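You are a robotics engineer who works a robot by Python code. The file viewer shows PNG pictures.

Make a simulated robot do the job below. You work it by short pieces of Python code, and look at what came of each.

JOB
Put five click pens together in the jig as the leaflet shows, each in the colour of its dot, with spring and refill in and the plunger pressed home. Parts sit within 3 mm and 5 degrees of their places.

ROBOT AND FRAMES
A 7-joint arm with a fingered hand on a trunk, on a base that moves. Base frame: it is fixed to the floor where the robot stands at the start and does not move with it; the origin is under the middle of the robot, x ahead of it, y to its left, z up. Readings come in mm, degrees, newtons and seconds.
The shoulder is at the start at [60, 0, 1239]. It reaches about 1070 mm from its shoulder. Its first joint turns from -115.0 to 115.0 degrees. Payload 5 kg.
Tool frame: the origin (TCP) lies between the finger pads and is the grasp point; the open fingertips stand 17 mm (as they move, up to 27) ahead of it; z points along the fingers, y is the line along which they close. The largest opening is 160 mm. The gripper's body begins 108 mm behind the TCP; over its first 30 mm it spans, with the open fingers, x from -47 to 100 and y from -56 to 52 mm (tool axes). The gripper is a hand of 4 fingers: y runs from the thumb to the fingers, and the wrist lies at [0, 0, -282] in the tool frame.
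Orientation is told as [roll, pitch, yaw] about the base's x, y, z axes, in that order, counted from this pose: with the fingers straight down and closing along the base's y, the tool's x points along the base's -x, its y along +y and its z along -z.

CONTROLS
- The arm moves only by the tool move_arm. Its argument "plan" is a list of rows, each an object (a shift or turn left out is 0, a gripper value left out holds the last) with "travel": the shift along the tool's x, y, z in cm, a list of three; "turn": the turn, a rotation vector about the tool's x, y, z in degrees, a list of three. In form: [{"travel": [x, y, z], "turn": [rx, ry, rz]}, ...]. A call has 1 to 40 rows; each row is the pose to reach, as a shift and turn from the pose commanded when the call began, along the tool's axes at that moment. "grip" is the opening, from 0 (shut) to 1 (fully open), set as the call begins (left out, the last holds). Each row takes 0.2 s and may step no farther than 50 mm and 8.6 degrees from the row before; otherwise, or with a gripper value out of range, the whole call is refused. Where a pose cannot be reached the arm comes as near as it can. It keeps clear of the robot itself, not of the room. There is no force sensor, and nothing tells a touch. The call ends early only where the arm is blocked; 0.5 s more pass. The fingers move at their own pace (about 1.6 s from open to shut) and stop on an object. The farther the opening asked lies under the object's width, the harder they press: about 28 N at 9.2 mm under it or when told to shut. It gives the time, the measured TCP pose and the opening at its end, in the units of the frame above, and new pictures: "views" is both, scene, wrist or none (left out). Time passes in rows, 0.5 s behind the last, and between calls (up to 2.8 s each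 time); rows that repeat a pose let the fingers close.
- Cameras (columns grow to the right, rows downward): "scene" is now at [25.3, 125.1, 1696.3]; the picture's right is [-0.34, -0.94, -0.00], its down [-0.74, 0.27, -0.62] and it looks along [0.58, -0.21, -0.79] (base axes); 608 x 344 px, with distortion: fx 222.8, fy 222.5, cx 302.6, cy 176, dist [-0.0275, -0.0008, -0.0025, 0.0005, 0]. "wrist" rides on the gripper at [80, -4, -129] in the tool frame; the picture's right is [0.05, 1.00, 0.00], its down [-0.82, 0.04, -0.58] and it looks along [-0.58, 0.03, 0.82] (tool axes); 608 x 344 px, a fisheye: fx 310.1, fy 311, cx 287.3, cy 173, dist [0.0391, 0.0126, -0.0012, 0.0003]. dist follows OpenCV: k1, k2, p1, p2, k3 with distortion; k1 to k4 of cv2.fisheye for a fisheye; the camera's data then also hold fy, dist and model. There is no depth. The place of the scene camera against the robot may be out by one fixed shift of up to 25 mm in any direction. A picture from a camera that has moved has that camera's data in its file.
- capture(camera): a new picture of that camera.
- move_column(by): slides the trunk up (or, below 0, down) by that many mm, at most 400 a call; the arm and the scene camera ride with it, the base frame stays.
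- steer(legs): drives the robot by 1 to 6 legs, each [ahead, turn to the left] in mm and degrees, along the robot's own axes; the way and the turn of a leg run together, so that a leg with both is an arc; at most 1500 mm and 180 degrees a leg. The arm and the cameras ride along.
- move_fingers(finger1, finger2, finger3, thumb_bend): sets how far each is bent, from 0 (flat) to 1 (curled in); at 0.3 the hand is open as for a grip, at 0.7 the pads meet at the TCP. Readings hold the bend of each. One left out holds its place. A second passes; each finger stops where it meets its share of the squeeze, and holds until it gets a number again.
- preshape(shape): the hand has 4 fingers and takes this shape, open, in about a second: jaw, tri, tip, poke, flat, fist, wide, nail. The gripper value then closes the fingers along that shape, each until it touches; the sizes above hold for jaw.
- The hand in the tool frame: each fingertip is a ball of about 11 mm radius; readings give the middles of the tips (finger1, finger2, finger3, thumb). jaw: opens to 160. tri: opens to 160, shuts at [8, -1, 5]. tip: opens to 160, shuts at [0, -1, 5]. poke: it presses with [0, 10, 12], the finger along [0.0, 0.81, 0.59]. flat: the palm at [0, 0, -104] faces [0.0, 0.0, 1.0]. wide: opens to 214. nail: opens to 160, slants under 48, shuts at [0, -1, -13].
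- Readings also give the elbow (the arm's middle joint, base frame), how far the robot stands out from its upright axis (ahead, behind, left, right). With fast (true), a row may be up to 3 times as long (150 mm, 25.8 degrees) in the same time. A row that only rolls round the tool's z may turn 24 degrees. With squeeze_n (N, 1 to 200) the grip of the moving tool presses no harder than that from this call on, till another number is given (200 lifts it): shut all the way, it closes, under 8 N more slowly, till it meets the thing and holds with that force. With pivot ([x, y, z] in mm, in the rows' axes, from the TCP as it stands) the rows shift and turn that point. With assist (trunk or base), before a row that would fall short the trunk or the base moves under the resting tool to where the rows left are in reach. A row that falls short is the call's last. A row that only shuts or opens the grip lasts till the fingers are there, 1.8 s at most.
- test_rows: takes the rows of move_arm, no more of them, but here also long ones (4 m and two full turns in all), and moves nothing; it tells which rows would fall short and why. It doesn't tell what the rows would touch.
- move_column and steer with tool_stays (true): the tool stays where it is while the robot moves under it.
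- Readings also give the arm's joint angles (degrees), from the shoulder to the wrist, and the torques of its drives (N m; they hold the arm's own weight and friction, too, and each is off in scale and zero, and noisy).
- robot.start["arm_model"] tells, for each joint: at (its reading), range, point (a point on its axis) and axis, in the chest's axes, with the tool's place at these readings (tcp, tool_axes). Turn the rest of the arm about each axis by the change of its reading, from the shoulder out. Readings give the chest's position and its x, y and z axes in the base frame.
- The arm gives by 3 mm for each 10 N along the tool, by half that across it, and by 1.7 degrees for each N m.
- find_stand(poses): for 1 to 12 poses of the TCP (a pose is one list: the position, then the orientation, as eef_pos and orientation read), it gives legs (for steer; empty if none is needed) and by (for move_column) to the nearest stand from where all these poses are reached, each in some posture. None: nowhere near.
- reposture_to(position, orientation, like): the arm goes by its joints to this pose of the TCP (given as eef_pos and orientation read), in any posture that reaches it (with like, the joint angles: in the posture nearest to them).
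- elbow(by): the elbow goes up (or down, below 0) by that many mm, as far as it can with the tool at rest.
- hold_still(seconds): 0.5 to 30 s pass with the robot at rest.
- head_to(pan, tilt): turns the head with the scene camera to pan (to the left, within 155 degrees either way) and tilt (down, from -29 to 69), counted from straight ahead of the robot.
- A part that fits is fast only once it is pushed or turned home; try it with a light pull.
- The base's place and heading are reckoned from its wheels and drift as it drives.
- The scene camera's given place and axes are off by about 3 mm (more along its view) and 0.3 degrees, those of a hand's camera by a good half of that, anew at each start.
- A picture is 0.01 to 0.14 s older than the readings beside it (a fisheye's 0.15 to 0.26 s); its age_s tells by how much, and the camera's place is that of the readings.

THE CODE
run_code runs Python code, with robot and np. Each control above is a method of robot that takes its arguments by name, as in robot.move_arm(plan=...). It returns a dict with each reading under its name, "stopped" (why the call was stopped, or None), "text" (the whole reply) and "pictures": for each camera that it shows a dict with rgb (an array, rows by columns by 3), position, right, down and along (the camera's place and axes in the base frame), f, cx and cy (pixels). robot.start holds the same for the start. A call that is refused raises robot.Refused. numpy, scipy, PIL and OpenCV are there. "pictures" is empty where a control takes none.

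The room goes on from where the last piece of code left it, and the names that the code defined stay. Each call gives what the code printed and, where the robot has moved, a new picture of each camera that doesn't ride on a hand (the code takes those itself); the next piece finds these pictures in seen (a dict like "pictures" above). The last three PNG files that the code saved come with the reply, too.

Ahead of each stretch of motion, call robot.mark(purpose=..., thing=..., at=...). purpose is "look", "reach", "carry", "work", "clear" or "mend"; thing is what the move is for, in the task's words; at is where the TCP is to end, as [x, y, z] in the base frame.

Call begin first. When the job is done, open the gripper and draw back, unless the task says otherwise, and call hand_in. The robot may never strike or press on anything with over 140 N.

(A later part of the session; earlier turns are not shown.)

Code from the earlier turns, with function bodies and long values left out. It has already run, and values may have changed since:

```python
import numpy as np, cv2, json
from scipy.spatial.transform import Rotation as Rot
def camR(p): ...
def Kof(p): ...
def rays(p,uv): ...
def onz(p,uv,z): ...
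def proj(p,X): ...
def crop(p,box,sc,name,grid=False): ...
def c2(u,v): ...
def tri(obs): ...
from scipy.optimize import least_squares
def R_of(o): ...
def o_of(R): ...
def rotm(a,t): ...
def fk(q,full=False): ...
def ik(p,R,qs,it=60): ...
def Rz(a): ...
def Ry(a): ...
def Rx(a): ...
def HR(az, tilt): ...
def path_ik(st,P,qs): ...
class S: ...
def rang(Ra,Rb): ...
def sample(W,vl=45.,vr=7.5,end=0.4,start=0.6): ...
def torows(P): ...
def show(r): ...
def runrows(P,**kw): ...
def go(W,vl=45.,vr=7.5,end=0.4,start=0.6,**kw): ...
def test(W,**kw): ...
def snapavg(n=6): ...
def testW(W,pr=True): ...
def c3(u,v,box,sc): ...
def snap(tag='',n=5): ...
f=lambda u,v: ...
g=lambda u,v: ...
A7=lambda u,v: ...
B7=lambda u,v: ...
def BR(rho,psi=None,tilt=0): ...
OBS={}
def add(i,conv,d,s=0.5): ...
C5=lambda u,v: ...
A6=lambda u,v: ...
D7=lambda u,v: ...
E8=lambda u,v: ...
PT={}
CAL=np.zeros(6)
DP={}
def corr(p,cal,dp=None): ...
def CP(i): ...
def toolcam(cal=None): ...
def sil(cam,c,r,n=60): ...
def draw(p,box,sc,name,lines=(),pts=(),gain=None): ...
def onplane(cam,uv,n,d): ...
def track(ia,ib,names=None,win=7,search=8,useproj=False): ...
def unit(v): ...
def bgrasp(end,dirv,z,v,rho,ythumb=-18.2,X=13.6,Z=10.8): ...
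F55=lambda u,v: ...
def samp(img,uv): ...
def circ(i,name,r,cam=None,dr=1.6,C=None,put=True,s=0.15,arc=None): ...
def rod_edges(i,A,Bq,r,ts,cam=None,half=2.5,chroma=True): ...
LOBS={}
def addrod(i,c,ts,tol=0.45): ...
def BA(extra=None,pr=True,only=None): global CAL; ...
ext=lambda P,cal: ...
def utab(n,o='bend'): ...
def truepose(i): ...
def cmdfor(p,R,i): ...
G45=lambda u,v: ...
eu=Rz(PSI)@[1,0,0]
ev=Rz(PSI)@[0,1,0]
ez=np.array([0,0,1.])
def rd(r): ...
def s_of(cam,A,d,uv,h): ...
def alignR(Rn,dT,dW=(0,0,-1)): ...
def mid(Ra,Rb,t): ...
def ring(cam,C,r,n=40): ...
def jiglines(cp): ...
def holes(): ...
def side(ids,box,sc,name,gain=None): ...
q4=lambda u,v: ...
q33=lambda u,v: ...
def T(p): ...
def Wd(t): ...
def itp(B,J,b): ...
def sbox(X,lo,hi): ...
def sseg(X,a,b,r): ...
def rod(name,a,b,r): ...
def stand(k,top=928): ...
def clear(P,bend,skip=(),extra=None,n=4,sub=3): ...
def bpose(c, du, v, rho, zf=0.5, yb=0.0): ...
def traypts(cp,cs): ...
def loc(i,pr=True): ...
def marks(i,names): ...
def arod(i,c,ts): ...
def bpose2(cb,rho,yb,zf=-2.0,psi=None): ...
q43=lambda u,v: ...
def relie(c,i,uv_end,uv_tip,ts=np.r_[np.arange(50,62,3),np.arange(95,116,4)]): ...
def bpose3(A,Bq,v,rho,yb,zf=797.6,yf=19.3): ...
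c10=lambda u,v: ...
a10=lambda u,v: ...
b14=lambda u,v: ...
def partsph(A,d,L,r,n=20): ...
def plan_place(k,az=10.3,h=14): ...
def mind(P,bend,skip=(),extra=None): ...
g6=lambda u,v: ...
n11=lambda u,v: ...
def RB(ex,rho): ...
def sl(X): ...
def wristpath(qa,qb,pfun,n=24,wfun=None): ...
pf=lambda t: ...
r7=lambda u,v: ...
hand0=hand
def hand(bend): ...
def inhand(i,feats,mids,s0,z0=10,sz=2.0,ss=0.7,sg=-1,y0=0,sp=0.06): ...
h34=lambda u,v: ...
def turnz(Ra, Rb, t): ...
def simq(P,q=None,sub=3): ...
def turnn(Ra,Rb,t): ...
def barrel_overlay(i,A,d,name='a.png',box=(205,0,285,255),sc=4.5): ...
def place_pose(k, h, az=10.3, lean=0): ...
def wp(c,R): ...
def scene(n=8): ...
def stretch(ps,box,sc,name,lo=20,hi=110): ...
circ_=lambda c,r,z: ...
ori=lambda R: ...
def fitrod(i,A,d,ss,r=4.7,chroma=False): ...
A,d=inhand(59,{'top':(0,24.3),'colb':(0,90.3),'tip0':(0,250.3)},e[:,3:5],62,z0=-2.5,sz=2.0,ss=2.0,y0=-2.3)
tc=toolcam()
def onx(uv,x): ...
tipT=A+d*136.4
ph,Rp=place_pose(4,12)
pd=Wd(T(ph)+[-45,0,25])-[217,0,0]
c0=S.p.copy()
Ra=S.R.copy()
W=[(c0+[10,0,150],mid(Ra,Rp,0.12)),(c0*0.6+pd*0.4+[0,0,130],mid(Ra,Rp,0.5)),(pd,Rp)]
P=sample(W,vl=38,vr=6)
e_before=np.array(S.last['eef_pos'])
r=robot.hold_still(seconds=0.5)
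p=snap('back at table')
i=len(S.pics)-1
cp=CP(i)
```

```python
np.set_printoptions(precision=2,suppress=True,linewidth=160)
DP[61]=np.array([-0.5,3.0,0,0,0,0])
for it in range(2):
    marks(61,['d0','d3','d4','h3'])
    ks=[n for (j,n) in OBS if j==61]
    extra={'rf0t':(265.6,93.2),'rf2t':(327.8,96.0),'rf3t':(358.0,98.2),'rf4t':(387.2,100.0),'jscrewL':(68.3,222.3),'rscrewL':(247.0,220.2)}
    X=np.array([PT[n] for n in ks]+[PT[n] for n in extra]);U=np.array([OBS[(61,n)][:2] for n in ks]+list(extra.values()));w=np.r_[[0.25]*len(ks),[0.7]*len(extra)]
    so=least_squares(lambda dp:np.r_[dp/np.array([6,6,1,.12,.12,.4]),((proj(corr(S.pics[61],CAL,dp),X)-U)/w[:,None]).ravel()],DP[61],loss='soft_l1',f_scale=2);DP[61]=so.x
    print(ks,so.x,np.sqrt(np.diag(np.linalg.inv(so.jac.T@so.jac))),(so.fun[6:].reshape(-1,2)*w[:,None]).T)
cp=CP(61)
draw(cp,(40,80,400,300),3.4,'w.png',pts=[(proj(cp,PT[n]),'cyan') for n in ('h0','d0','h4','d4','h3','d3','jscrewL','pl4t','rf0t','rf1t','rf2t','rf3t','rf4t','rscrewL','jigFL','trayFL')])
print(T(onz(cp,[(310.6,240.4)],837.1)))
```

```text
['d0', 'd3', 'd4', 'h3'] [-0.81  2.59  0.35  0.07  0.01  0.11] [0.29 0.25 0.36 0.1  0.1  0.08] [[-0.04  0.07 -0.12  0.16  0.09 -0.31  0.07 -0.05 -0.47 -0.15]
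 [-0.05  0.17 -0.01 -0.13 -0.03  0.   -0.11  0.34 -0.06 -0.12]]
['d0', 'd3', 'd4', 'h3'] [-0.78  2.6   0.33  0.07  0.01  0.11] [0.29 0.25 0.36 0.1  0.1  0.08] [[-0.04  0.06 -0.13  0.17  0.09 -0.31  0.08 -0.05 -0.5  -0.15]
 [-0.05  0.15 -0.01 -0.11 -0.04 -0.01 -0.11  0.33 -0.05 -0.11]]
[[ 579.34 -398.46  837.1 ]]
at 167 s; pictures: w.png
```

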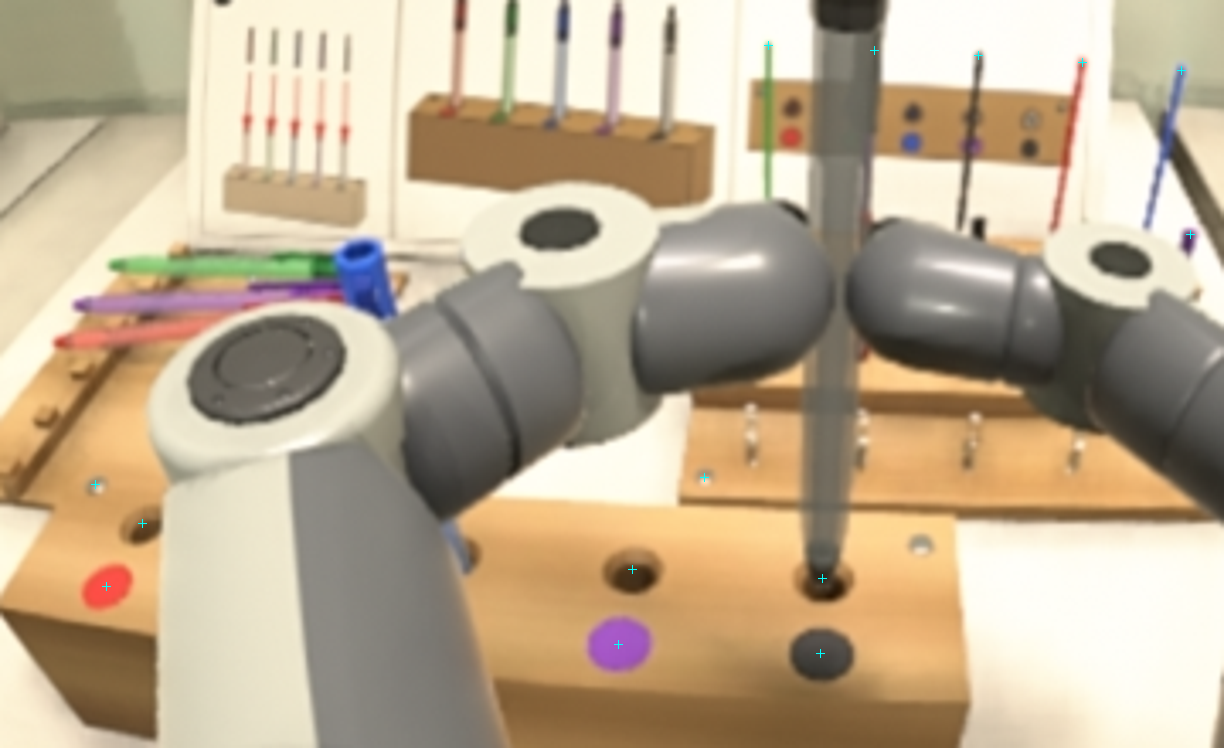

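```python
DRIFT=np.array([-0.8,2.6,0.0])
S.p=S.p+DRIFT
q=S.pics[61];q['position']=np.array(q['position'])+DRIFT;q['eef']=q['eef']+DRIFT;q['cmd']=(S.p.copy(),S.R.copy());DP[61]=DP[61]-np.r_[DRIFT,0,0,0]
def snap(tag='',n=5):
    ims=[robot.capture(camera='wrist')['pictures']['wrist'] for i in range(n)]
    p=ims[-1];p['rgb']=np.array([i['rgb'] for i in ims],float).mean(0).round().astype(np.uint8);p['position']=np.array(p['position'])+DRIFT
    p['tag']=tag;p['eef']=np.array(S.last['eef_pos'])+DRIFT;p['R']=R_of(S.last['orientation']);p['cmd']=(S.p.copy(),S.R.copy());p['tips']=S.last['fingertips'];p['q']=S.last['joint angles']
    S.pics.append(p);S.i=len(S.pics)-1;print('pic',S.i,tag);return p
def show(r):
    print('t',r['time'],'stop',r['stopped'],'T',T(np.array(r['eef_pos'])+DRIFT).round(1),'w',r['gripper_width'],'q',r['joint angles'],'chest',r['chest position'][2])
    print('   err',(np.array(r['eef_pos'])+DRIFT-S.p).round(1),np.degrees(Rot.from_matrix(R_of(r['orientation'])@S.R.T).as_rotvec()).round(2))
def hand(bend):
    if not isinstance(bend,dict): return hand0(bend)
    C=[];N=[]
    def seg(a,b,ra,rb,n,name):
        for t in np.linspace(0,1,n): C.append([*(np.array(a)*(1-t)+np.array(b)*t),ra*(1-t)+rb*t]);N.append(name)
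    C0,N0=hand0(bend['b'])
    for c,n in zip(C0,N0):
        if not any(n.startswith(k) for k in bend if k!='b'): C.append(list(c));N.append(n)
    for k,x in (('f1',30),('f2',0),('f3',-30)):
        if k in bend:
            J=[(x,50,-104)]+[(x,*j) for j in bend[k]];seg(J[0],J[1],14,13,8,k+'prox');seg(J[1],J[2],12,11,8,k+'mid');seg(J[2],J[3],11,10.4,7,k+'tip')
    if 'th' in bend:
        J=[(0,-38,-110)]+[(0,*j) for j in bend['th']];seg(J[0],J[1],20,16,8,'thprox');seg(J[1],J[2],16,13,8,'thmid');seg(J[2],J[3],13,11.2,7,'thtip')
    return np.array(C),N
SPL=[(80,-66),(107,-35),(124.6,-15)];SPS=[(77,-60),(99,-26),(109.5,-2.6)]
HNs={'b':[.3]*4,'f1':SPS,'f3':SPS,'f2':[(59,-52),(34.5,-18.4),(9.5,-12.3)],'th':[(-59.5,-52.4),(-38.5,-20.4),(-14.7,-14)]}
HNo={'b':[.3]*4,'f1':SPL,'f3':SPL,'f2':[(65,-54),(44.5,-19.2),(20.1,-12.1)],'th':[(-63,-54),(-46,-20.5),(-23.4,-13.9)]}
ph,Rp=place_pose(4,5);pc,Rc=cmdfor(ph,Rp,61);S.off=ph-pc;print(S.off)
exs=partsph(A,d,136.4,4.8)
W=[(pc+ez*14-eu*6,Rc),(pc,Rc)];P=sample(W,vl=14,end=0.3);clear(P,HNs,extra=exs,n=3)
robot.mark(purpose='carry',thing='black barrel',at=[float(x) for x in pc-ez*50])
rd(runrows(P));rd(robot.hold_still(seconds=0.5))
p=snap('black at hole');marks(S.i,['d0','d3','d4','h3']);loc(S.i);cp=CP(S.i);pt,Rt=truepose(S.i)
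print('tip',T(pt+Rt@tipT)-T(PT['H4']),'dir',T(Rt@d*100)-T(np.zeros(3)))
draw(cp,(200,170,360,320),7,'w.png',pts=[(proj(cp,PT[n]),'cyan') for n in ('h4','d4','h3','d3')]+[(proj(tc,tipT),'red')])
```

```text
[ 0.57 -0.9   2.37]
6 rows; nearest: [(5.4, 'jig', 'part', 5), (34.6, 'bar2', 'thmid', 5), (60.6, 'table', 'part', 5)]
t 168.4 stop None T [ 569.8 -375.7  916.2] w 1.3 q [61.4, 74.4, 12.8, 106.4, -39.8, -92.5, 112.8] chest 1239.9
   err [-0.1 -0.1  2.3] [0.28 0.16 0.08]
t 168.4 stop None T [ 569.8 -375.7  916.2] w 1.3 q [61.4, 74.4, 12.8, 106.4, -39.8, -92.5, 112.8] chest 1239.9
   err [-0.1 -0.1  2.3] [0.28 0.16 0.08]
   tips [[29.5, 110.0, -2.8], [0.0, 10.3, -11.9], [-30.9, 108.8, -2.4], [-0.1, -14.7, -14.0]] [0.14, 0.75, 0.15, 0.86] tq [0.53, -25.38, 4.96, -2.37, -0.31, -1.7, -0.01]
t 168.9 stop None T [ 569.6 -375.5  916.4] w 1.3 q [61.4, 74.3, 12.8, 106.5, -39.7, -92.4, 112.8] chest 1239.9
   err [-0.3  0.1  2.5] [ 0.28  0.16 -0.02]
   tips [[29.5, 110.0, -2.8], [0.0, 10.3, -11.9], [-30.9, 108.8, -2.4], [-0.1, -14.7, -14.0]] [0.14, 0.75, 0.15, 0.86] tq [0.56, -25.39, 4.75, -1.96, -0.23, -1.66, 0.0]
pic 62 black at hole
loc 62 [ 0.2  -0.01 -0.97 -0.04 -0.03  0.04] sd [0.3  0.16 0.38] res {'d0': [-0.0, 0.1], 'd3': [0.1, 0.2], 'd4': [-0.2, -0.1], 'h3': [0.1, -0.2]}
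tip [0.09 1.77 6.1 ] dir [  -0.17   -0.08 -100.  ]
at 169 s; pictures: scene, w.png
```

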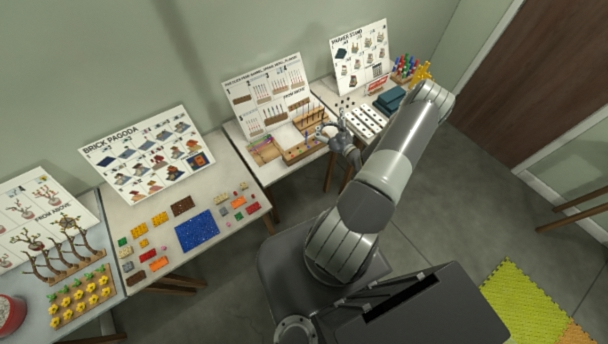

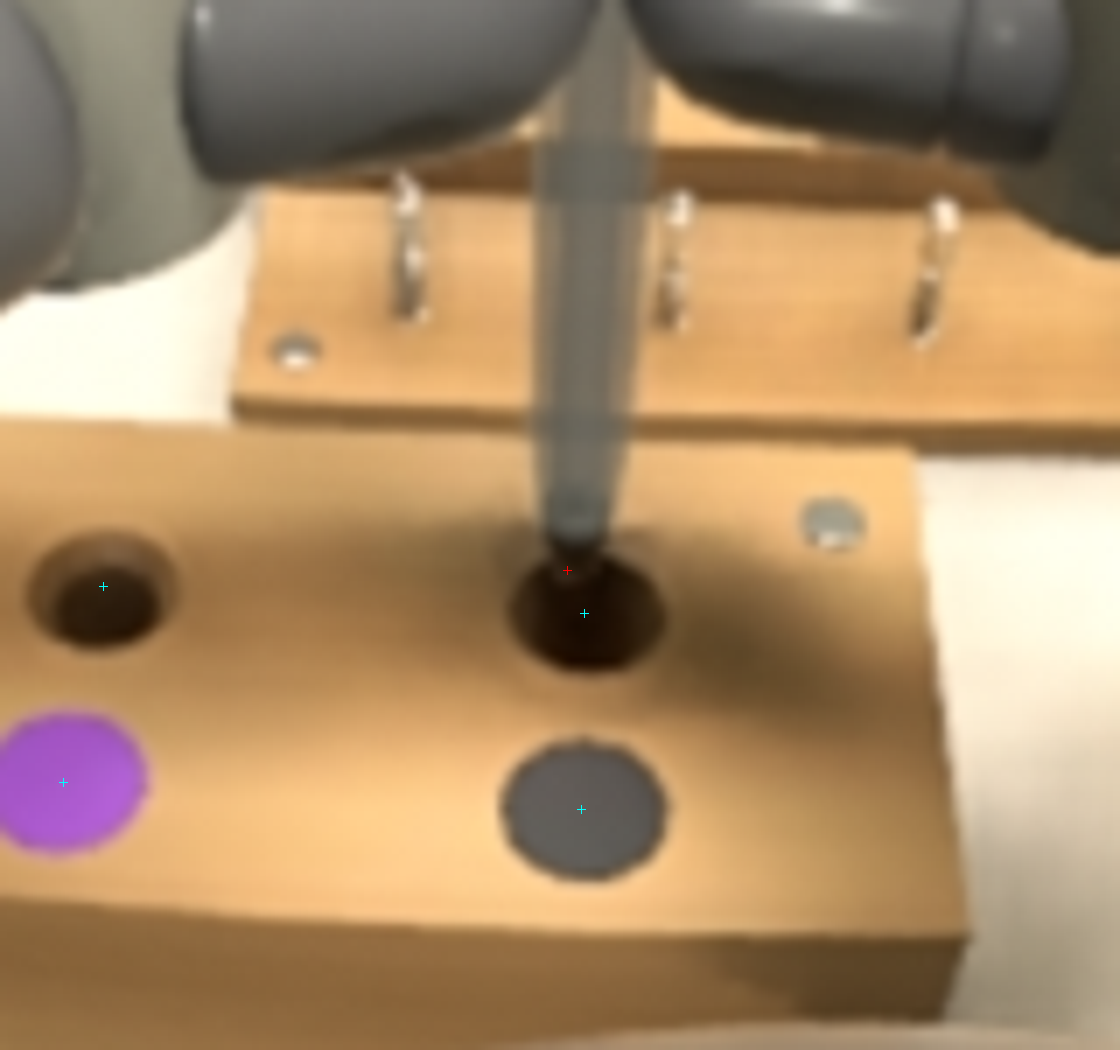

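```python
pa=S.p-ev*1.2
W=[(pa-ez*5,S.R),(pa-ez*20,S.R),(pa-ez*49,S.R)];P=sample(W,vl=8,end=0.5,start=0.6);clear(P,HNs,n=3)
rd(runrows(P))
p=snap('black in');draw(p,(130,0,470,344),3,'w.png')
```

```text
8 rows; nearest: [(16.8, 'jig', 'thmid', 7), (34.9, 'bar2', 'thmid', 0), (44.0, 'table', 'f3prox', 7)]
t 170.8 stop None T [ 570.4 -378.3  867.6] w 1.3 q [60.7, 81.7, 11.8, 99.5, -40.4, -93.5, 113.0] chest 1243.1
   err [ 0.7 -1.3  2.7] [0.27 0.16 0.08]
t 170.8 stop None T [ 570.4 -378.3  867.6] w 1.3 q [60.7, 81.7, 11.8, 99.5, -40.4, -93.5, 113.0] chest 1243.1
   err [ 0.7 -1.3  2.7] [0.27 0.16 0.08]
   tips [[29.5, 110.0, -2.8], [0.0, 10.3, -11.9], [-30.9, 108.8, -2.4], [-0.1, -14.7, -14.0]] [0.14, 0.75, 0.15, 0.86] tq [1.5, -24.91, 4.69, -3.61, -0.24, -1.54, 0.01]
pic 63 black in
at 171 s; pictures: scene, w.png
```

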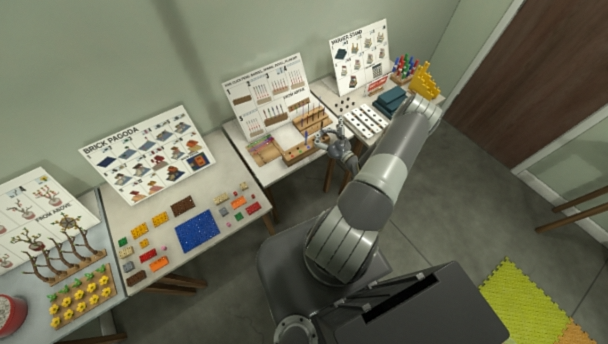

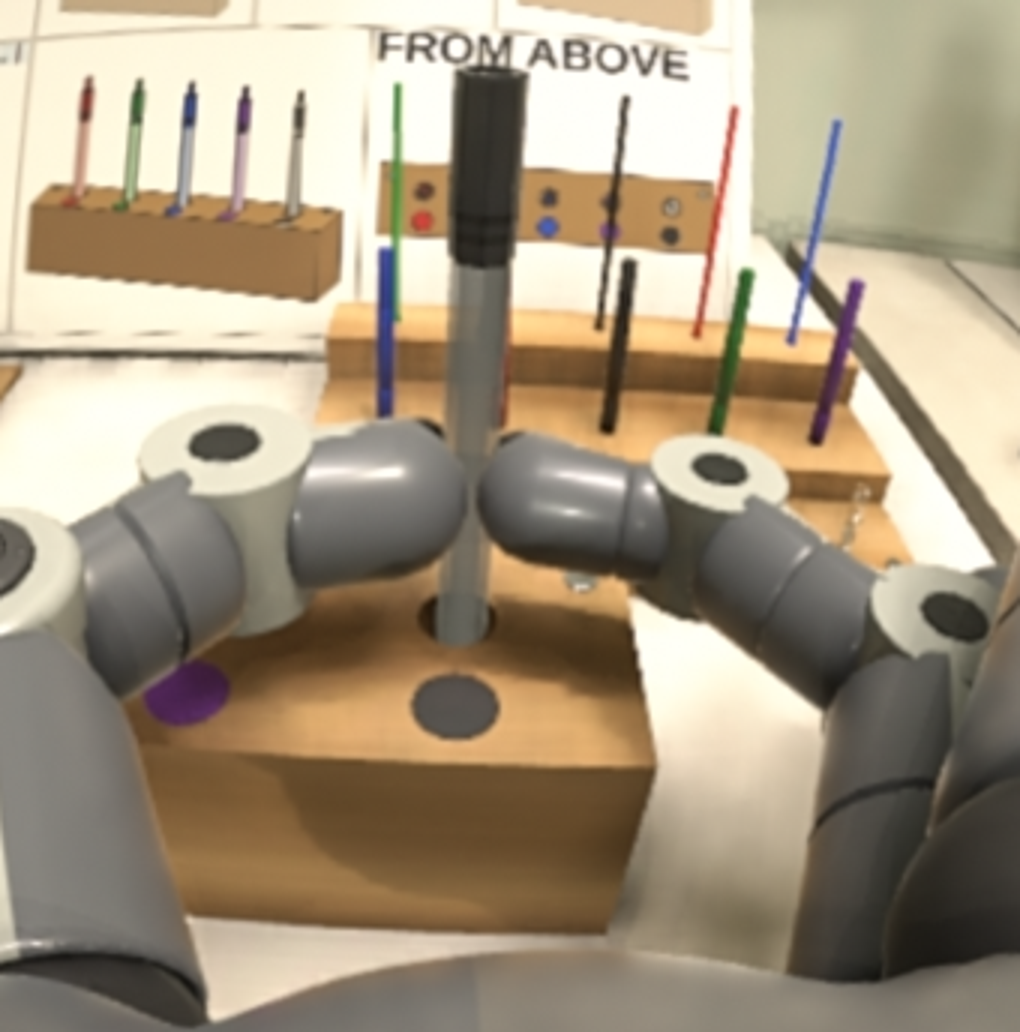

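```python
rd(runrows([(S.p-ez*3+ev*0.4,S.R)]))
robot.mark(purpose='clear',thing='black barrel',at=[float(x) for x in S.p-eu*35+ez*20])
rd(runrows([(S.p,S.R)],grip=8/160,squeeze_n=30))
p=snap('black released');side([63,S.i],(200,0,380,270),3.3,'w.png')
cp=CP(44)
print('red',T(onz(cp,[(108,3),(117,37),(146,128)],800.)),'purple',T(onz(cp,[(90,3),(96,44),(125,135)],800.)))
```

```text
t 171.3 stop None T [ 569.2 -376.2  864. ] w 1.3 q [60.7, 82.2, 11.8, 99.3, -40.3, -93.5, 112.9] chest 1243.1
   err [-0.7  0.1  2.1] [ 0.27  0.16 -0.02]
t 171.3 stop None T [ 569.2 -376.2  864. ] w 1.3 q [60.7, 82.2, 11.8, 99.3, -40.3, -93.5, 112.9] chest 1243.1
   err [-0.7  0.1  2.1] [ 0.27  0.16 -0.02]
   tips [[29.5, 110.0, -2.8], [0.0, 10.3, -11.9], [-30.9, 108.8, -2.4], [-0.1, -14.7, -14.0]] [0.14, 0.75, 0.15, 0.86] tq [0.73, -24.29, 5.66, -2.38, -0.19, -1.4, 0.03]
t 172.6 stop None T [ 569.2 -376.1  863.7] w 7.9 q [60.7, 82.2, 11.8, 99.3, -40.3, -93.5, 112.8] chest 1243.1
   err [-0.7  0.2  1.8] [0.29 0.16 0.08]
t 172.6 stop None T [ 569.2 -376.1  863.7] w 7.9 q [60.7, 82.2, 11.8, 99.3, -40.3, -93.5, 112.8] chest 1243.1
   err [-0.7  0.2  1.8] [0.29 0.16 0.08]
   tips [[30.3, 119.9, -9.6], [0.1, 13.8, -11.8], [-30.0, 118.2, -10.5], [0.1, -16.9, -14.8]] [0.05, 0.73, 0.05, 0.59] tq [-0.1, -25.33, 5.21, -2.35, -0.24, -1.65, 0.02]
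pic 64 black released
red [[ 712.6  -182.21  800.  ]
 [ 709.32 -163.07  800.  ]
 [ 699.37 -107.29  800.  ]] purple [[ 725.76 -183.48  800.  ]
 [ 725.88 -159.69  800.  ]
 [ 717.39 -100.53  800.  ]]
at 173 s; pictures: scene, w.png
```

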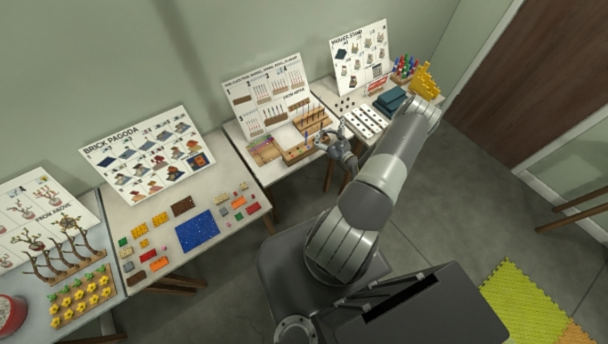

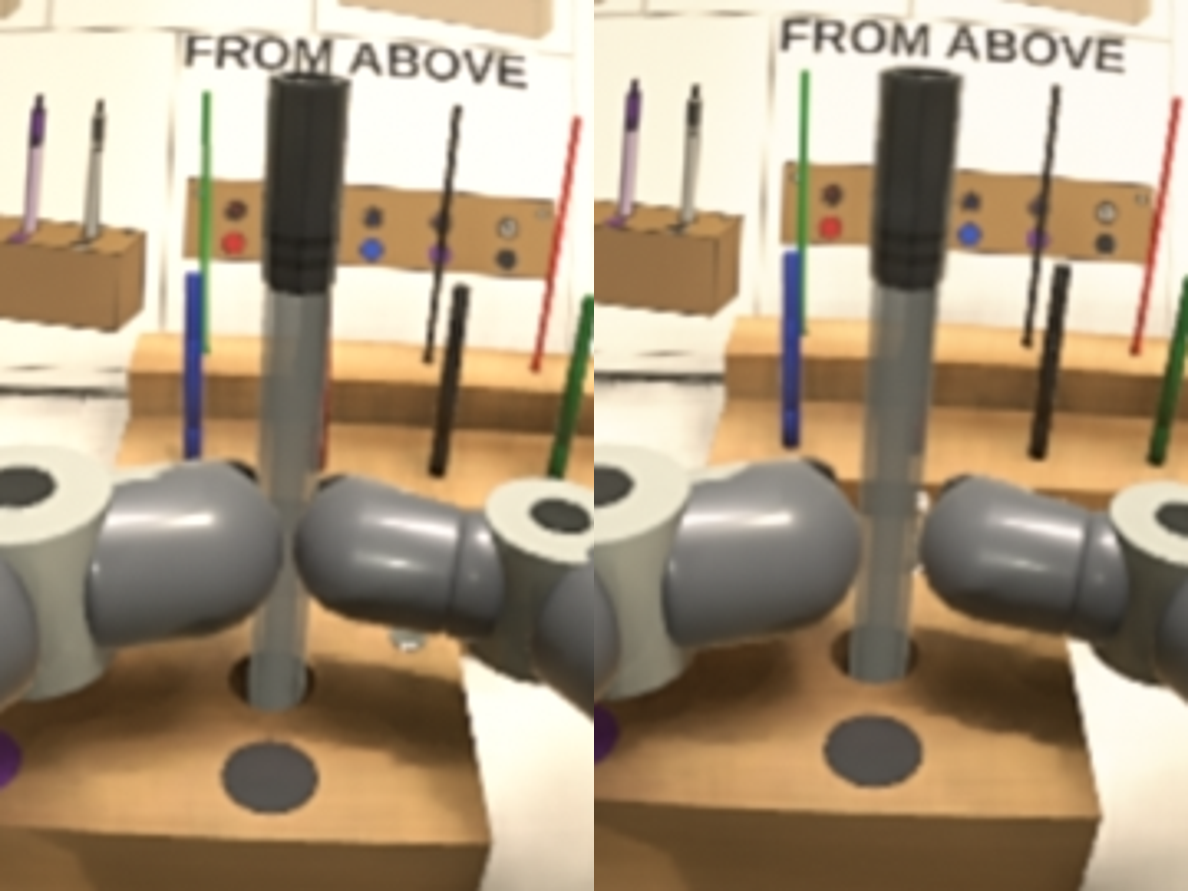

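```python
stand(4)
HN8={'b':[.3]*4,'f1':[(79,-65),(105,-33),(121,-11.5)],'f3':[(79,-65),(105,-33),(121,-11.5)],'f2':[(61,-52.7),(38.5,-18.7),(13.8,-11.8)],'th':[(-60.5,-52.8),(-40.5,-20.5),(-16.9,-14.5)]}
NN=np.array([0,-1.6,-3.5])
Rg=RB(-ev,8);cg=Wd([699,-112,798]);S.off=np.array([-2.,0.3,0.])
pg=cg+ez*30-Rg@NN-S.off;Ra=S.R.copy()
W=[(S.p-eu*22+ez*6,Ra),(Wd([520,-350,930]),mid(Ra,Rg,0.08)),(Wd([530,-260,985]),mid(Ra,Rg,0.35)),(Wd([600,-160,970]),mid(Ra,Rg,0.72)),(pg+ez*55-eu*8,mid(Ra,Rg,0.97)),(pg,Rg)]
P=sample(W);clear(P,HN8,n=6);testW(W);print(simq(P)[::2].round(0))
```

```text
19 rows; nearest: [(3.5, 'jig', 'f1tip', 17), (7.7, 'bar4', 'f2tip', 0), (24.4, 'lier', 'f2tip', 18), (27.0, 'table', 'f1tip', 18), (27.5, 'liep', 'thtip', 18), (35.0, 'lieg', 'thtip', 18)]
every row is in reach
[[ 63.  80.  11. 104. -41. -95. 113.]
 [ 64.  66.  13. 124. -33. -90. 110.]
 [ 62.  54.  20. 138. -16. -82. 109.]
 [ 57.  45.  28. 145.   4. -72. 109.]
 [ 48.  38.  34. 145.  24. -58. 109.]
 [ 38.  34.  34. 138.  44. -40. 101.]
 [ 22.  32.  24. 127.  74. -22.  79.]
 [ 22.  41.  28. 112. 123. -27.  42.]
 [ 23.  57.  34.  94. 139. -40.  36.]
 [ 22.  64.  33.  88. 139. -40.  35.]]
at 173 s; pictures: scene
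```

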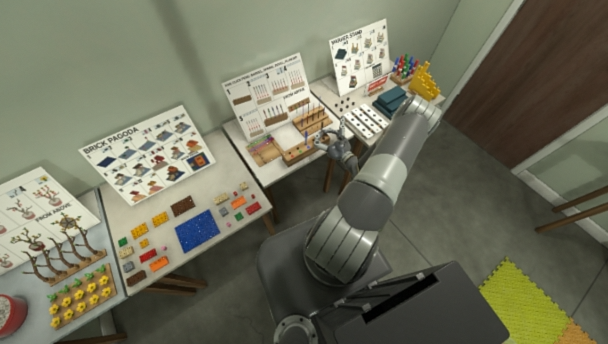

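```python
cg=Wd([699,-110,798]);pg=cg+ez*30-Rg@NN-S.off
W=[(S.p-eu*22+ez*6,Ra),(Wd([522,-350,930]),mid(Ra,Rg,0.08)),(Wd([540,-255,985]),mid(Ra,Rg,0.37)),(Wd([610,-150,970]),mid(Ra,Rg,0.74)),(pg+ez*55-eu*6+ev*2,mid(Ra,Rg,0.985)),(pg,Rg)]
P=sample(W,vl=40,vr=7);clear(P,HN8,n=3);assert mind(P,HN8)>3
robot.mark(purpose='reach',thing='red barrel',at=[float(x) for x in pg-ez*30])
rd(runrows(P));rd(robot.hold_still(seconds=0.5))
p=snap('hover red');cp=CP(S.i)
draw(cp,(0,0,608,344),2,'w.png',pts=[(proj(cp,PT[n]),'cyan') for n in ('trayFR','trayFL','trayBL','trayBR','jscrewL','jigBL','h0','d0','gclip','pclip','gtip','ptip','leafBL')])
```

```text
21 rows; nearest: [(6.2, 'jig', 'f1tip', 20), (7.2, 'bar4', 'f2tip', 0), (24.3, 'lier', 'f2tip', 20)]
t 177.7 stop None T [ 699.7 -109.1  827.9] w 7.9 q [22.7, 64.3, 33.5, 88.0, 138.7, -41.0, 35.8] chest 1240.2
   err [-0.4  1.5  3.6] [0.28 0.15 0.2 ]
t 177.7 stop None T [ 699.7 -109.1  827.9] w 7.9 q [22.7, 64.3, 33.5, 88.0, 138.7, -41.0, 35.8] chest 1240.2
   err [-0.4  1.5  3.6] [0.28 0.15 0.2 ]
   tips [[30.4, 121.7, -13.4], [0.1, 13.8, -11.8], [-30.5, 125.5, -15.7], [0.1, -16.9, -14.8]] [0.02, 0.73, 0.01, 0.59] tq [0.27, -27.98, 6.8, -6.99, -0.12, 0.14, 0.11]
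t 178.2 stop None T [ 699.7 -109.4  827.6] w 7.9 q [22.7, 64.2, 33.5, 88.1, 138.6, -40.9, 35.9] chest 1240.2
   err [-0.3  1.2  3.3] [0.3  0.05 0.2 ]
   tips [[30.4, 121.7, -13.4], [0.1, 13.8, -11.8], [-30.5, 125.5, -15.7], [0.1, -16.9, -14.8]] [0.02, 0.73, 0.01, 0.59] tq [0.21, -27.85, 6.96, -7.54, -0.08, 0.01, 0.2]
pic 65 hover red
at 178 s; pictures: scene, w.png
```

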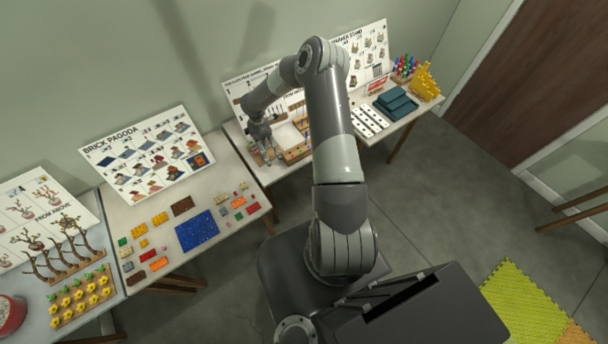

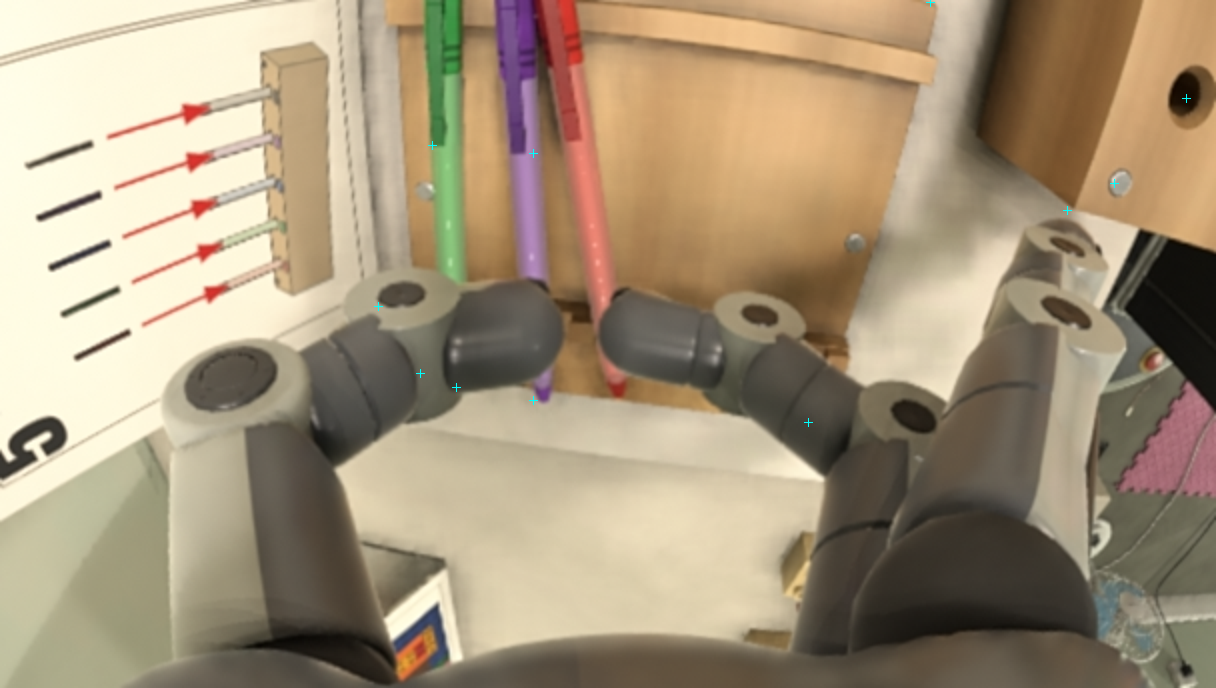

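```python
i=65
OBS[(i,'jscrewL')]=(560.0,91.3,0.5);OBS[(i,'jigBL')]=(537.0,103.8,0.9)
def loc(i,pr=True,sig=(1.5,1.5,1.2,.15,.15,.15)):
    ks=[n for (j,n) in OBS if j==i];X=np.array([PT[n] for n in ks]).reshape(-1,3);U=np.array([OBS[(i,n)] for n in ks]).reshape(-1,3)
    lin=[(PT[a],PT[b],rays(S.pics[i],uv)@camR(S.pics[i])) for (j,a,b),uv in LOBS.items() if j==i and len(uv)]
    def res(dp):
        cam=corr(S.pics[i],CAL,dp);r=[dp/np.array(sig)]
        if len(ks): r.append(((proj(cam,X)-U[:,:2])/np.maximum(U[:,2:3],0.25)).ravel())
        for a,b,dc in lin:
            n=unit(np.cross(a-cam['position'],b-cam['position']));r.append(dc@(camR(cam).T@n)*310/(0.3*np.sqrt(len(dc))))
        return np.concatenate(r)
    so=least_squares(res,DP.get(i,np.zeros(6)),loss='soft_l1',f_scale=2);DP[i]=so.x
    if pr: print('loc',i,so.x,'sd',np.sqrt(np.diag(np.linalg.inv(so.jac.T@so.jac)))[:3],'res',dict(zip(ks,(so.fun[6:6+2*len(ks)].reshape(-1,2)*np.maximum(U[:,2:3],0.25)).round(1).tolist())))
loc(i)
e=rod_edges(i,PT['gend'],PT['gtip'],4.4,np.arange(50,88,4));print(e[:,:3].T);LOBS[(i,'gend','gtip')]=e[np.abs(e[:,2]-4.4)<0.6][:,3:5];loc(i)
cp=CP(i)
def lying(i,uvs,ts):
    cp=CP(i);a,b=onz(cp,uvs,798.0);dd=unit(b-a);a=b-dd*136
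    e=rod_edges(i,a,b,4.4,ts);e=e[np.abs(e[:,2]-4.4)<0.7];X=T(onz(cp,e[:,3:5],798.0));X=np.vstack([X,T(b)]);k=np.polyfit(X[:,1],X[:,0],1)
    print('tip',T(b),'n',len(e),'res',(X[:,0]-np.polyval(k,X[:,1])).round(1),'yaw',np.degrees(-k[0]),'u at -186,-126,-112,-77',np.polyval(k,[-186,-126,-112,-77]));return k
kR=lying(i,[(292,85),(309,197.5)],np.arange(52,88,4));kP=lying(i,[(264,90),(271.5,200)],np.arange(50,84,4))
draw(cp,(190,0,400,220),5,'w.png',lines=[(proj(cp,[Wd([np.polyval(k,v),v,798]) for v in np.linspace(-186,-50,20)]),'yellow') for k in (kR,kP,[0,745])])
```

```text
loc 65 [ 1.19  0.88 -0.31  0.01 -0.01  0.01] sd [0.93 0.35 1.01] res {'jscrewL': [0.1, -0.3], 'jigBL': [-0.4, 0.9]}
[[50.   54.   58.   62.   66.   70.   74.   78.   82.   86.  ]
 [-0.29 -0.52 -0.34 -0.06 -0.34 -0.29 -0.34 -0.34 -0.29 -0.46]
 [ 4.31  4.31  4.25  4.2   4.25  4.31  4.49  4.49  4.43  4.49]]
loc 65 [ 0.94  0.9  -0.59  0.01 -0.01  0.01] sd [0.25 0.34 0.32] res {'jscrewL': [0.1, -0.3], 'jigBL': [-0.5, 0.9]}
tip [688.86 -56.86 798.  ] n 9 res [-0.2 -0.   0.1  0.1  0.1  0.1  0.1 -0.1 -0.1  0. ] yaw 12.604962823946002 u at -186,-126,-112,-77 [717.27 704.07 700.99 693.29]
tip [714.41 -50.19 798.  ] n 9 res [-0.1  0.1  0.  -0.1  0.   0.  -0.  -0.   0.2 -0. ] yaw 5.228652015100249 u at -186,-126,-112,-77 [726.84 721.37 720.09 716.9 ]
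at 178 s; pictures: w.png
```

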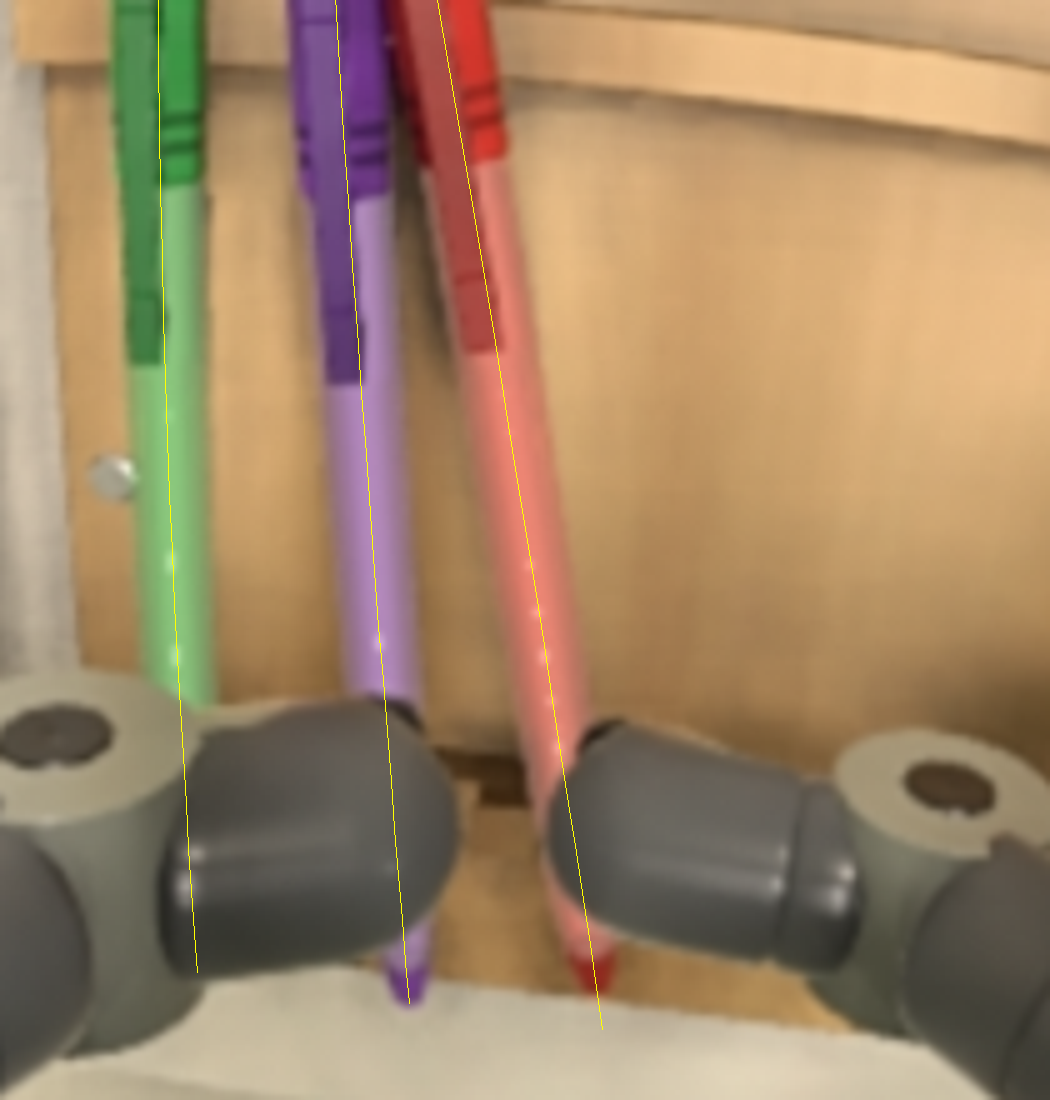

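```python
def setlie(name,k): rod(name,Wd([0,0,0])*0+[np.polyval(k,-186),-186,798],[np.polyval(k,-55),-55,798],4.7)
setlie('lier',kR);setlie('liep',kP);setlie('lieg',[0,745])
TN=np.array([0,-10.3,0.0])   # thumb's nail tip at 8 mm opening
Rg=RB(-ev,6)
pt,Rt=truepose(65);S.off=pt-S.p;print(S.off)
def nailwp(u,v,dz,Rg,i): return cmdfor(Wd([u,v,798+dz])-Rg@TN,Rg,i)
W=[nailwp(709.8,-111,10,Rg,65),nailwp(708,-111,4.0,Rg,65),nailwp(700.5,-111,0.4,Rg,65),nailwp(692.8,-111,-3.0,Rg,65)]
P=sample(W,vl=7,end=0.4,start=0.9);clear(P,HN8,n=6)
rd(runrows(P));rd(robot.hold_still(seconds=0.5))
p=snap('at red');cp=CP(S.i)
draw(cp,(130,0,608,300),2.6,'w.png',pts=[(proj(cp,PT[n]),'cyan') for n in ('trayFR','jscrewL','jigBL','h0','gclip')])
```

```text
[0.68 1.18 4.61]
8 rows; nearest: [(-3.4, 'lier', 'thtip', 7), (0.6, 'table', 'f3tip', 7), (2.0, 'liep', 'thtip', 7), (4.9, 'jig', 'f1mid', 6), (9.4, 'tray', 'f2tip', 7), (10.7, 'lieg', 'thmid', 4)]
t 180.3 stop None T [ 681.7 -111.5  797. ] w 9.3 q [22.2, 66.8, 31.7, 88.0, 137.2, -39.6, 36.5] chest 1240.3
   err [-0.1  0.5  7.7] [ 0.41 -0.19 -0.19]
t 180.3 stop None T [ 681.7 -111.5  797. ] w 9.3 q [22.2, 66.8, 31.7, 88.0, 137.2, -39.6, 36.5] chest 1240.3
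   err [-0.1  0.5  7.7] [ 0.41 -0.19 -0.19]
   tips [[30.4, 121.7, -13.4], [0.1, 13.8, -11.8], [-30.5, 125.5, -15.7], [0.3, -15.4, -16.4]] [0.02, 0.73, 0.01, 0.87] tq [-0.05, -22.01, 5.58, -3.35, 0.06, -0.31, 0.12]
t 180.8 stop None T [ 681.5 -111.1  797.5] w 9.0 q [22.2, 66.8, 31.8, 88.1, 137.2, -39.6, 36.5] chest 1240.2
   err [-0.3  0.8  8.2] [ 0.51 -0.17 -0.09]
   tips [[30.4, 121.7, -13.4], [0.1, 13.8, -11.8], [-30.5, 125.5, -15.7], [0.0, -15.8, -14.9]] [0.02, 0.73, 0.01, 0.86] tq [0.07, -21.22, 5.72, -4.02, 0.14, -0.23, 0.13]
pic 66 at red
at 181 s; pictures: scene, w.png
```

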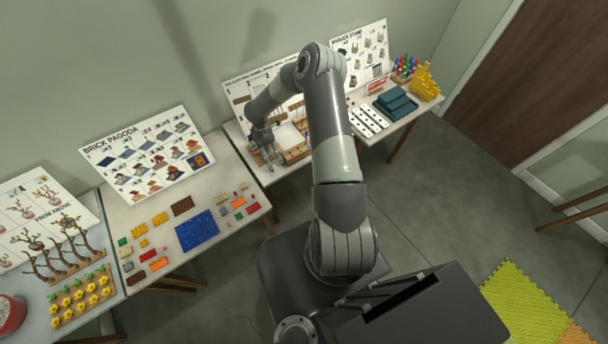

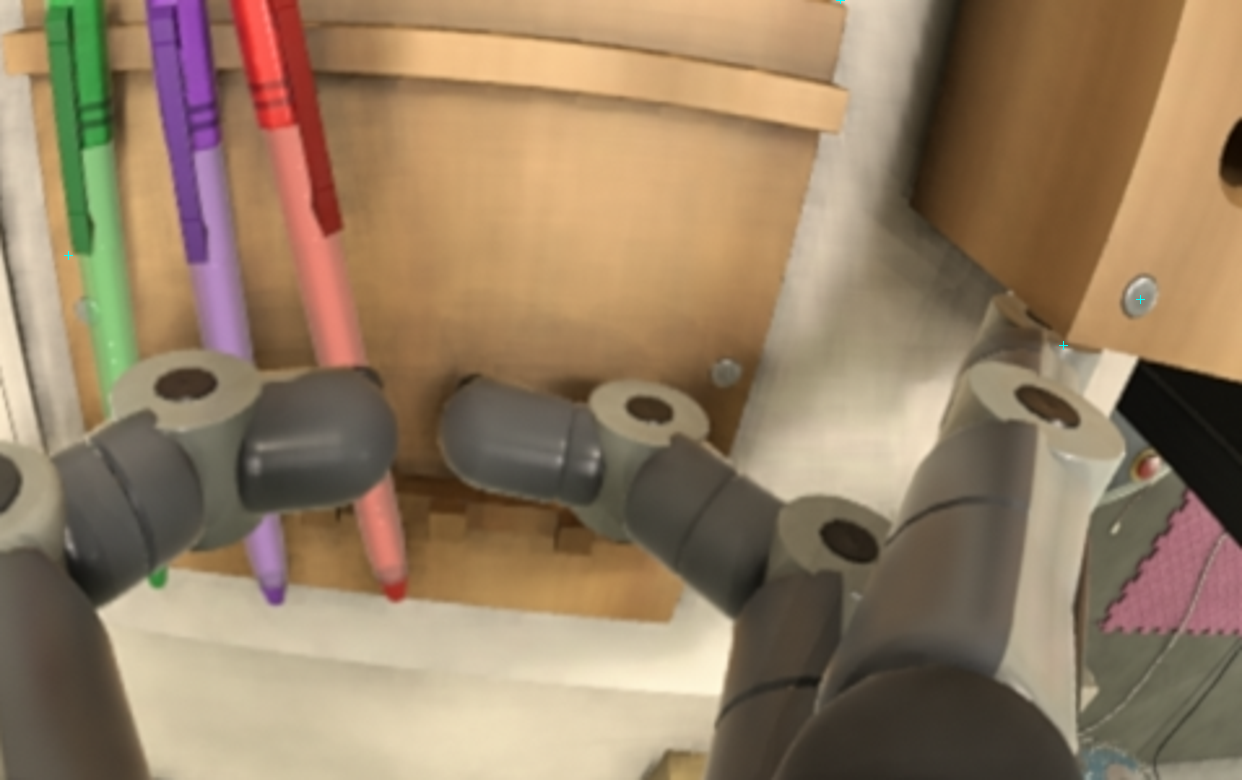

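```python
i=66
OBS[(i,'jscrewL')]=(130+1140/2.6,296/2.6,0.5);OBS[(i,'jigBL')]=(130+1067/2.6,345/2.6,0.9);OBS[(i,'trayFR')]=(130+845/2.6,3/2.6,1.5)
loc(i)
e=rod_edges(i,PT['gend'],PT['gtip'],4.4,np.arange(50,70,3));print(e[:,:3].T);LOBS[(i,'gend','gtip')]=e[np.abs(e[:,2]-4.4)<0.6][:,3:5];loc(i)
kR=lying(i,[(130+322/2.6,260/2.6),(130+397/2.6,598/2.6)],np.arange(50,68,3));kP=lying(i,[(130+218/2.6,290/2.6),(130+275/2.6,601/2.6)],np.arange(50,68,3))
pt,Rt=truepose(i);print('true',T(pt),'off',pt-S.p)
TN=np.array([0,-10.3,-2.5])
for n,x in (('thumb',[0,-15.8,-15.4]),('nail',TN+[0,1.1,-0.6]),('f1',[30.4,121.7,-13.4]),('f3',[-30.5,125.5,-15.7])): print(n,T(pt+Rt@x))
draw(CP(i),(200,110,340,240),8,'w.png',gain=0.7)
```

```text
loc 66 [ 1.    0.15  0.78 -0.04  0.02 -0.01] sd [0.77 0.3  0.77] res {'jscrewL': [0.3, 0.4], 'jigBL': [-0.9, -0.8], 'trayFR': [-0.7, -1.2]}
[[50.   53.   56.   59.   62.   65.   68.  ]
 [ 1.03  0.98  1.09  0.11  0.98  1.03  1.03]
 [ 4.37  4.43  4.43  5.4   4.43  4.48  4.37]]
loc 66 [ 1.74  0.07  1.52 -0.03  0.01 -0.02] sd [0.23 0.29 0.23] res {'jscrewL': [0.2, 0.3], 'jigBL': [-0.7, -1.0], 'trayFR': [0.0, -0.6]}
tip [685.17 -57.08 798.  ] n 6 res [-0.  -0.1  0.1  0.1 -0.1 -0.   0. ] yaw 12.10295535187074 u at -186,-126,-112,-77 [712.4  699.72 696.77 689.37]
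tip [714.69 -50.81 798.  ] n 6 res [ 0.1  0.  -0.1 -0.1 -0.   0.1 -0. ] yaw 5.010038648487296 u at -186,-126,-112,-77 [726.51 721.27 720.04 716.98]
true [ 683.45 -112.07  797.62] off [1.74 0.29 8.31]
thumb [ 697.46 -112.22  814.66]
nail [ 692.25 -112.13  801.71]
f1 [ 560.87 -141.91  797.42]
f3 [557.12 -81.01 799.61]
at 181 s; pictures: w.png
```

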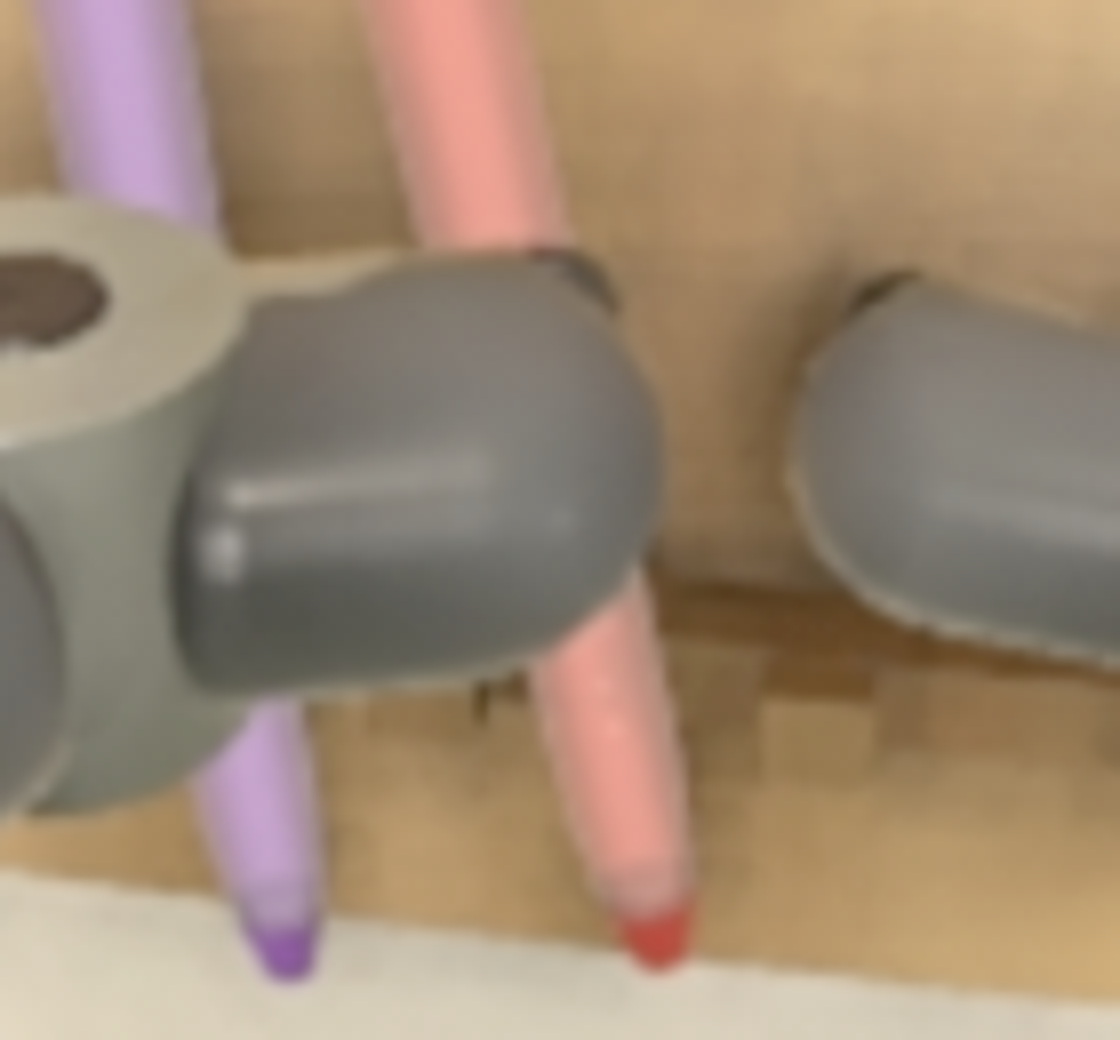

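```python
robot.mark(purpose='mend',thing='red barrel',at=[float(x) for x in S.p])
setlie('lier',kR);setlie('liep',kP)
S.off=np.array([1.2,0.6,4.8])
Rg=RB(-ev,5);_,Rc=cmdfor(np.zeros(3),Rg,65)
nw=lambda u,v,dz:(Wd([u,v,798+dz])-Rg@TN-S.off,Rc)
W=[nw(693.5,-111,8.0),nw(704,-111,8.5),nw(706,-111,5),nw(706,-111,0.8)]
P=sample(W,vl=7,end=0.4,start=0.9);clear(P[1:],HN8,n=6)
rd(runrows(P));rd(robot.hold_still(seconds=0.5))
p=snap('at red 2');cp=CP(S.i)
draw(cp,(130,0,608,300),2.6,'w.png',pts=[(proj(cp,PT[n]),'cyan') for n in ('trayFR','jscrewL','jigBL','h0','gclip')])
```

```text
4 rows; nearest: [(-0.8, 'liep', 'thtip', 3), (-0.4, 'lier', 'thtip', 0), (4.2, 'table', 'f3tip', 3), (4.6, 'jig', 'f1mid', 0), (6.1, 'lieg', 'thmid', 3), (11.2, 'tray', 'f2tip', 3)]
t 182.3 stop None T [ 695.7 -110.8  796.6] w 9.6 q [21.5, 68.4, 32.6, 84.3, 139.3, -43.0, 35.6] chest 1240.3
   err [0.9 0.8 6. ] [ 0.23 -0.32 -0.09]
t 182.3 stop None T [ 695.7 -110.8  796.6] w 9.6 q [21.5, 68.4, 32.6, 84.3, 139.3, -43.0, 35.6] chest 1240.3
   err [0.9 0.8 6. ] [ 0.23 -0.32 -0.09]
   tips [[30.4, 121.7, -13.4], [0.1, 13.8, -11.8], [-30.5, 125.5, -15.7], [0.0, -15.8, -14.9]] [0.02, 0.73, 0.01, 0.59] tq [0.54, -22.13, 4.81, -3.29, 0.04, -0.26, 0.2]
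t 182.8 stop None T [ 695.6 -110.9  796.6] w 9.6 q [21.5, 68.3, 32.6, 84.4, 139.3, -42.9, 35.7] chest 1240.2
   err [0.8 0.7 6. ] [ 0.23 -0.32 -0.09]
   tips [[30.4, 121.7, -13.4], [0.1, 13.8, -11.8], [-30.5, 125.5, -15.7], [0.0, -15.8, -14.9]] [0.02, 0.73, 0.01, 0.59] tq [0.26, -22.62, 4.63, -4.05, 0.06, -0.19, 0.12]
pic 67 at red 2
at 183 s; pictures: scene, w.png
```

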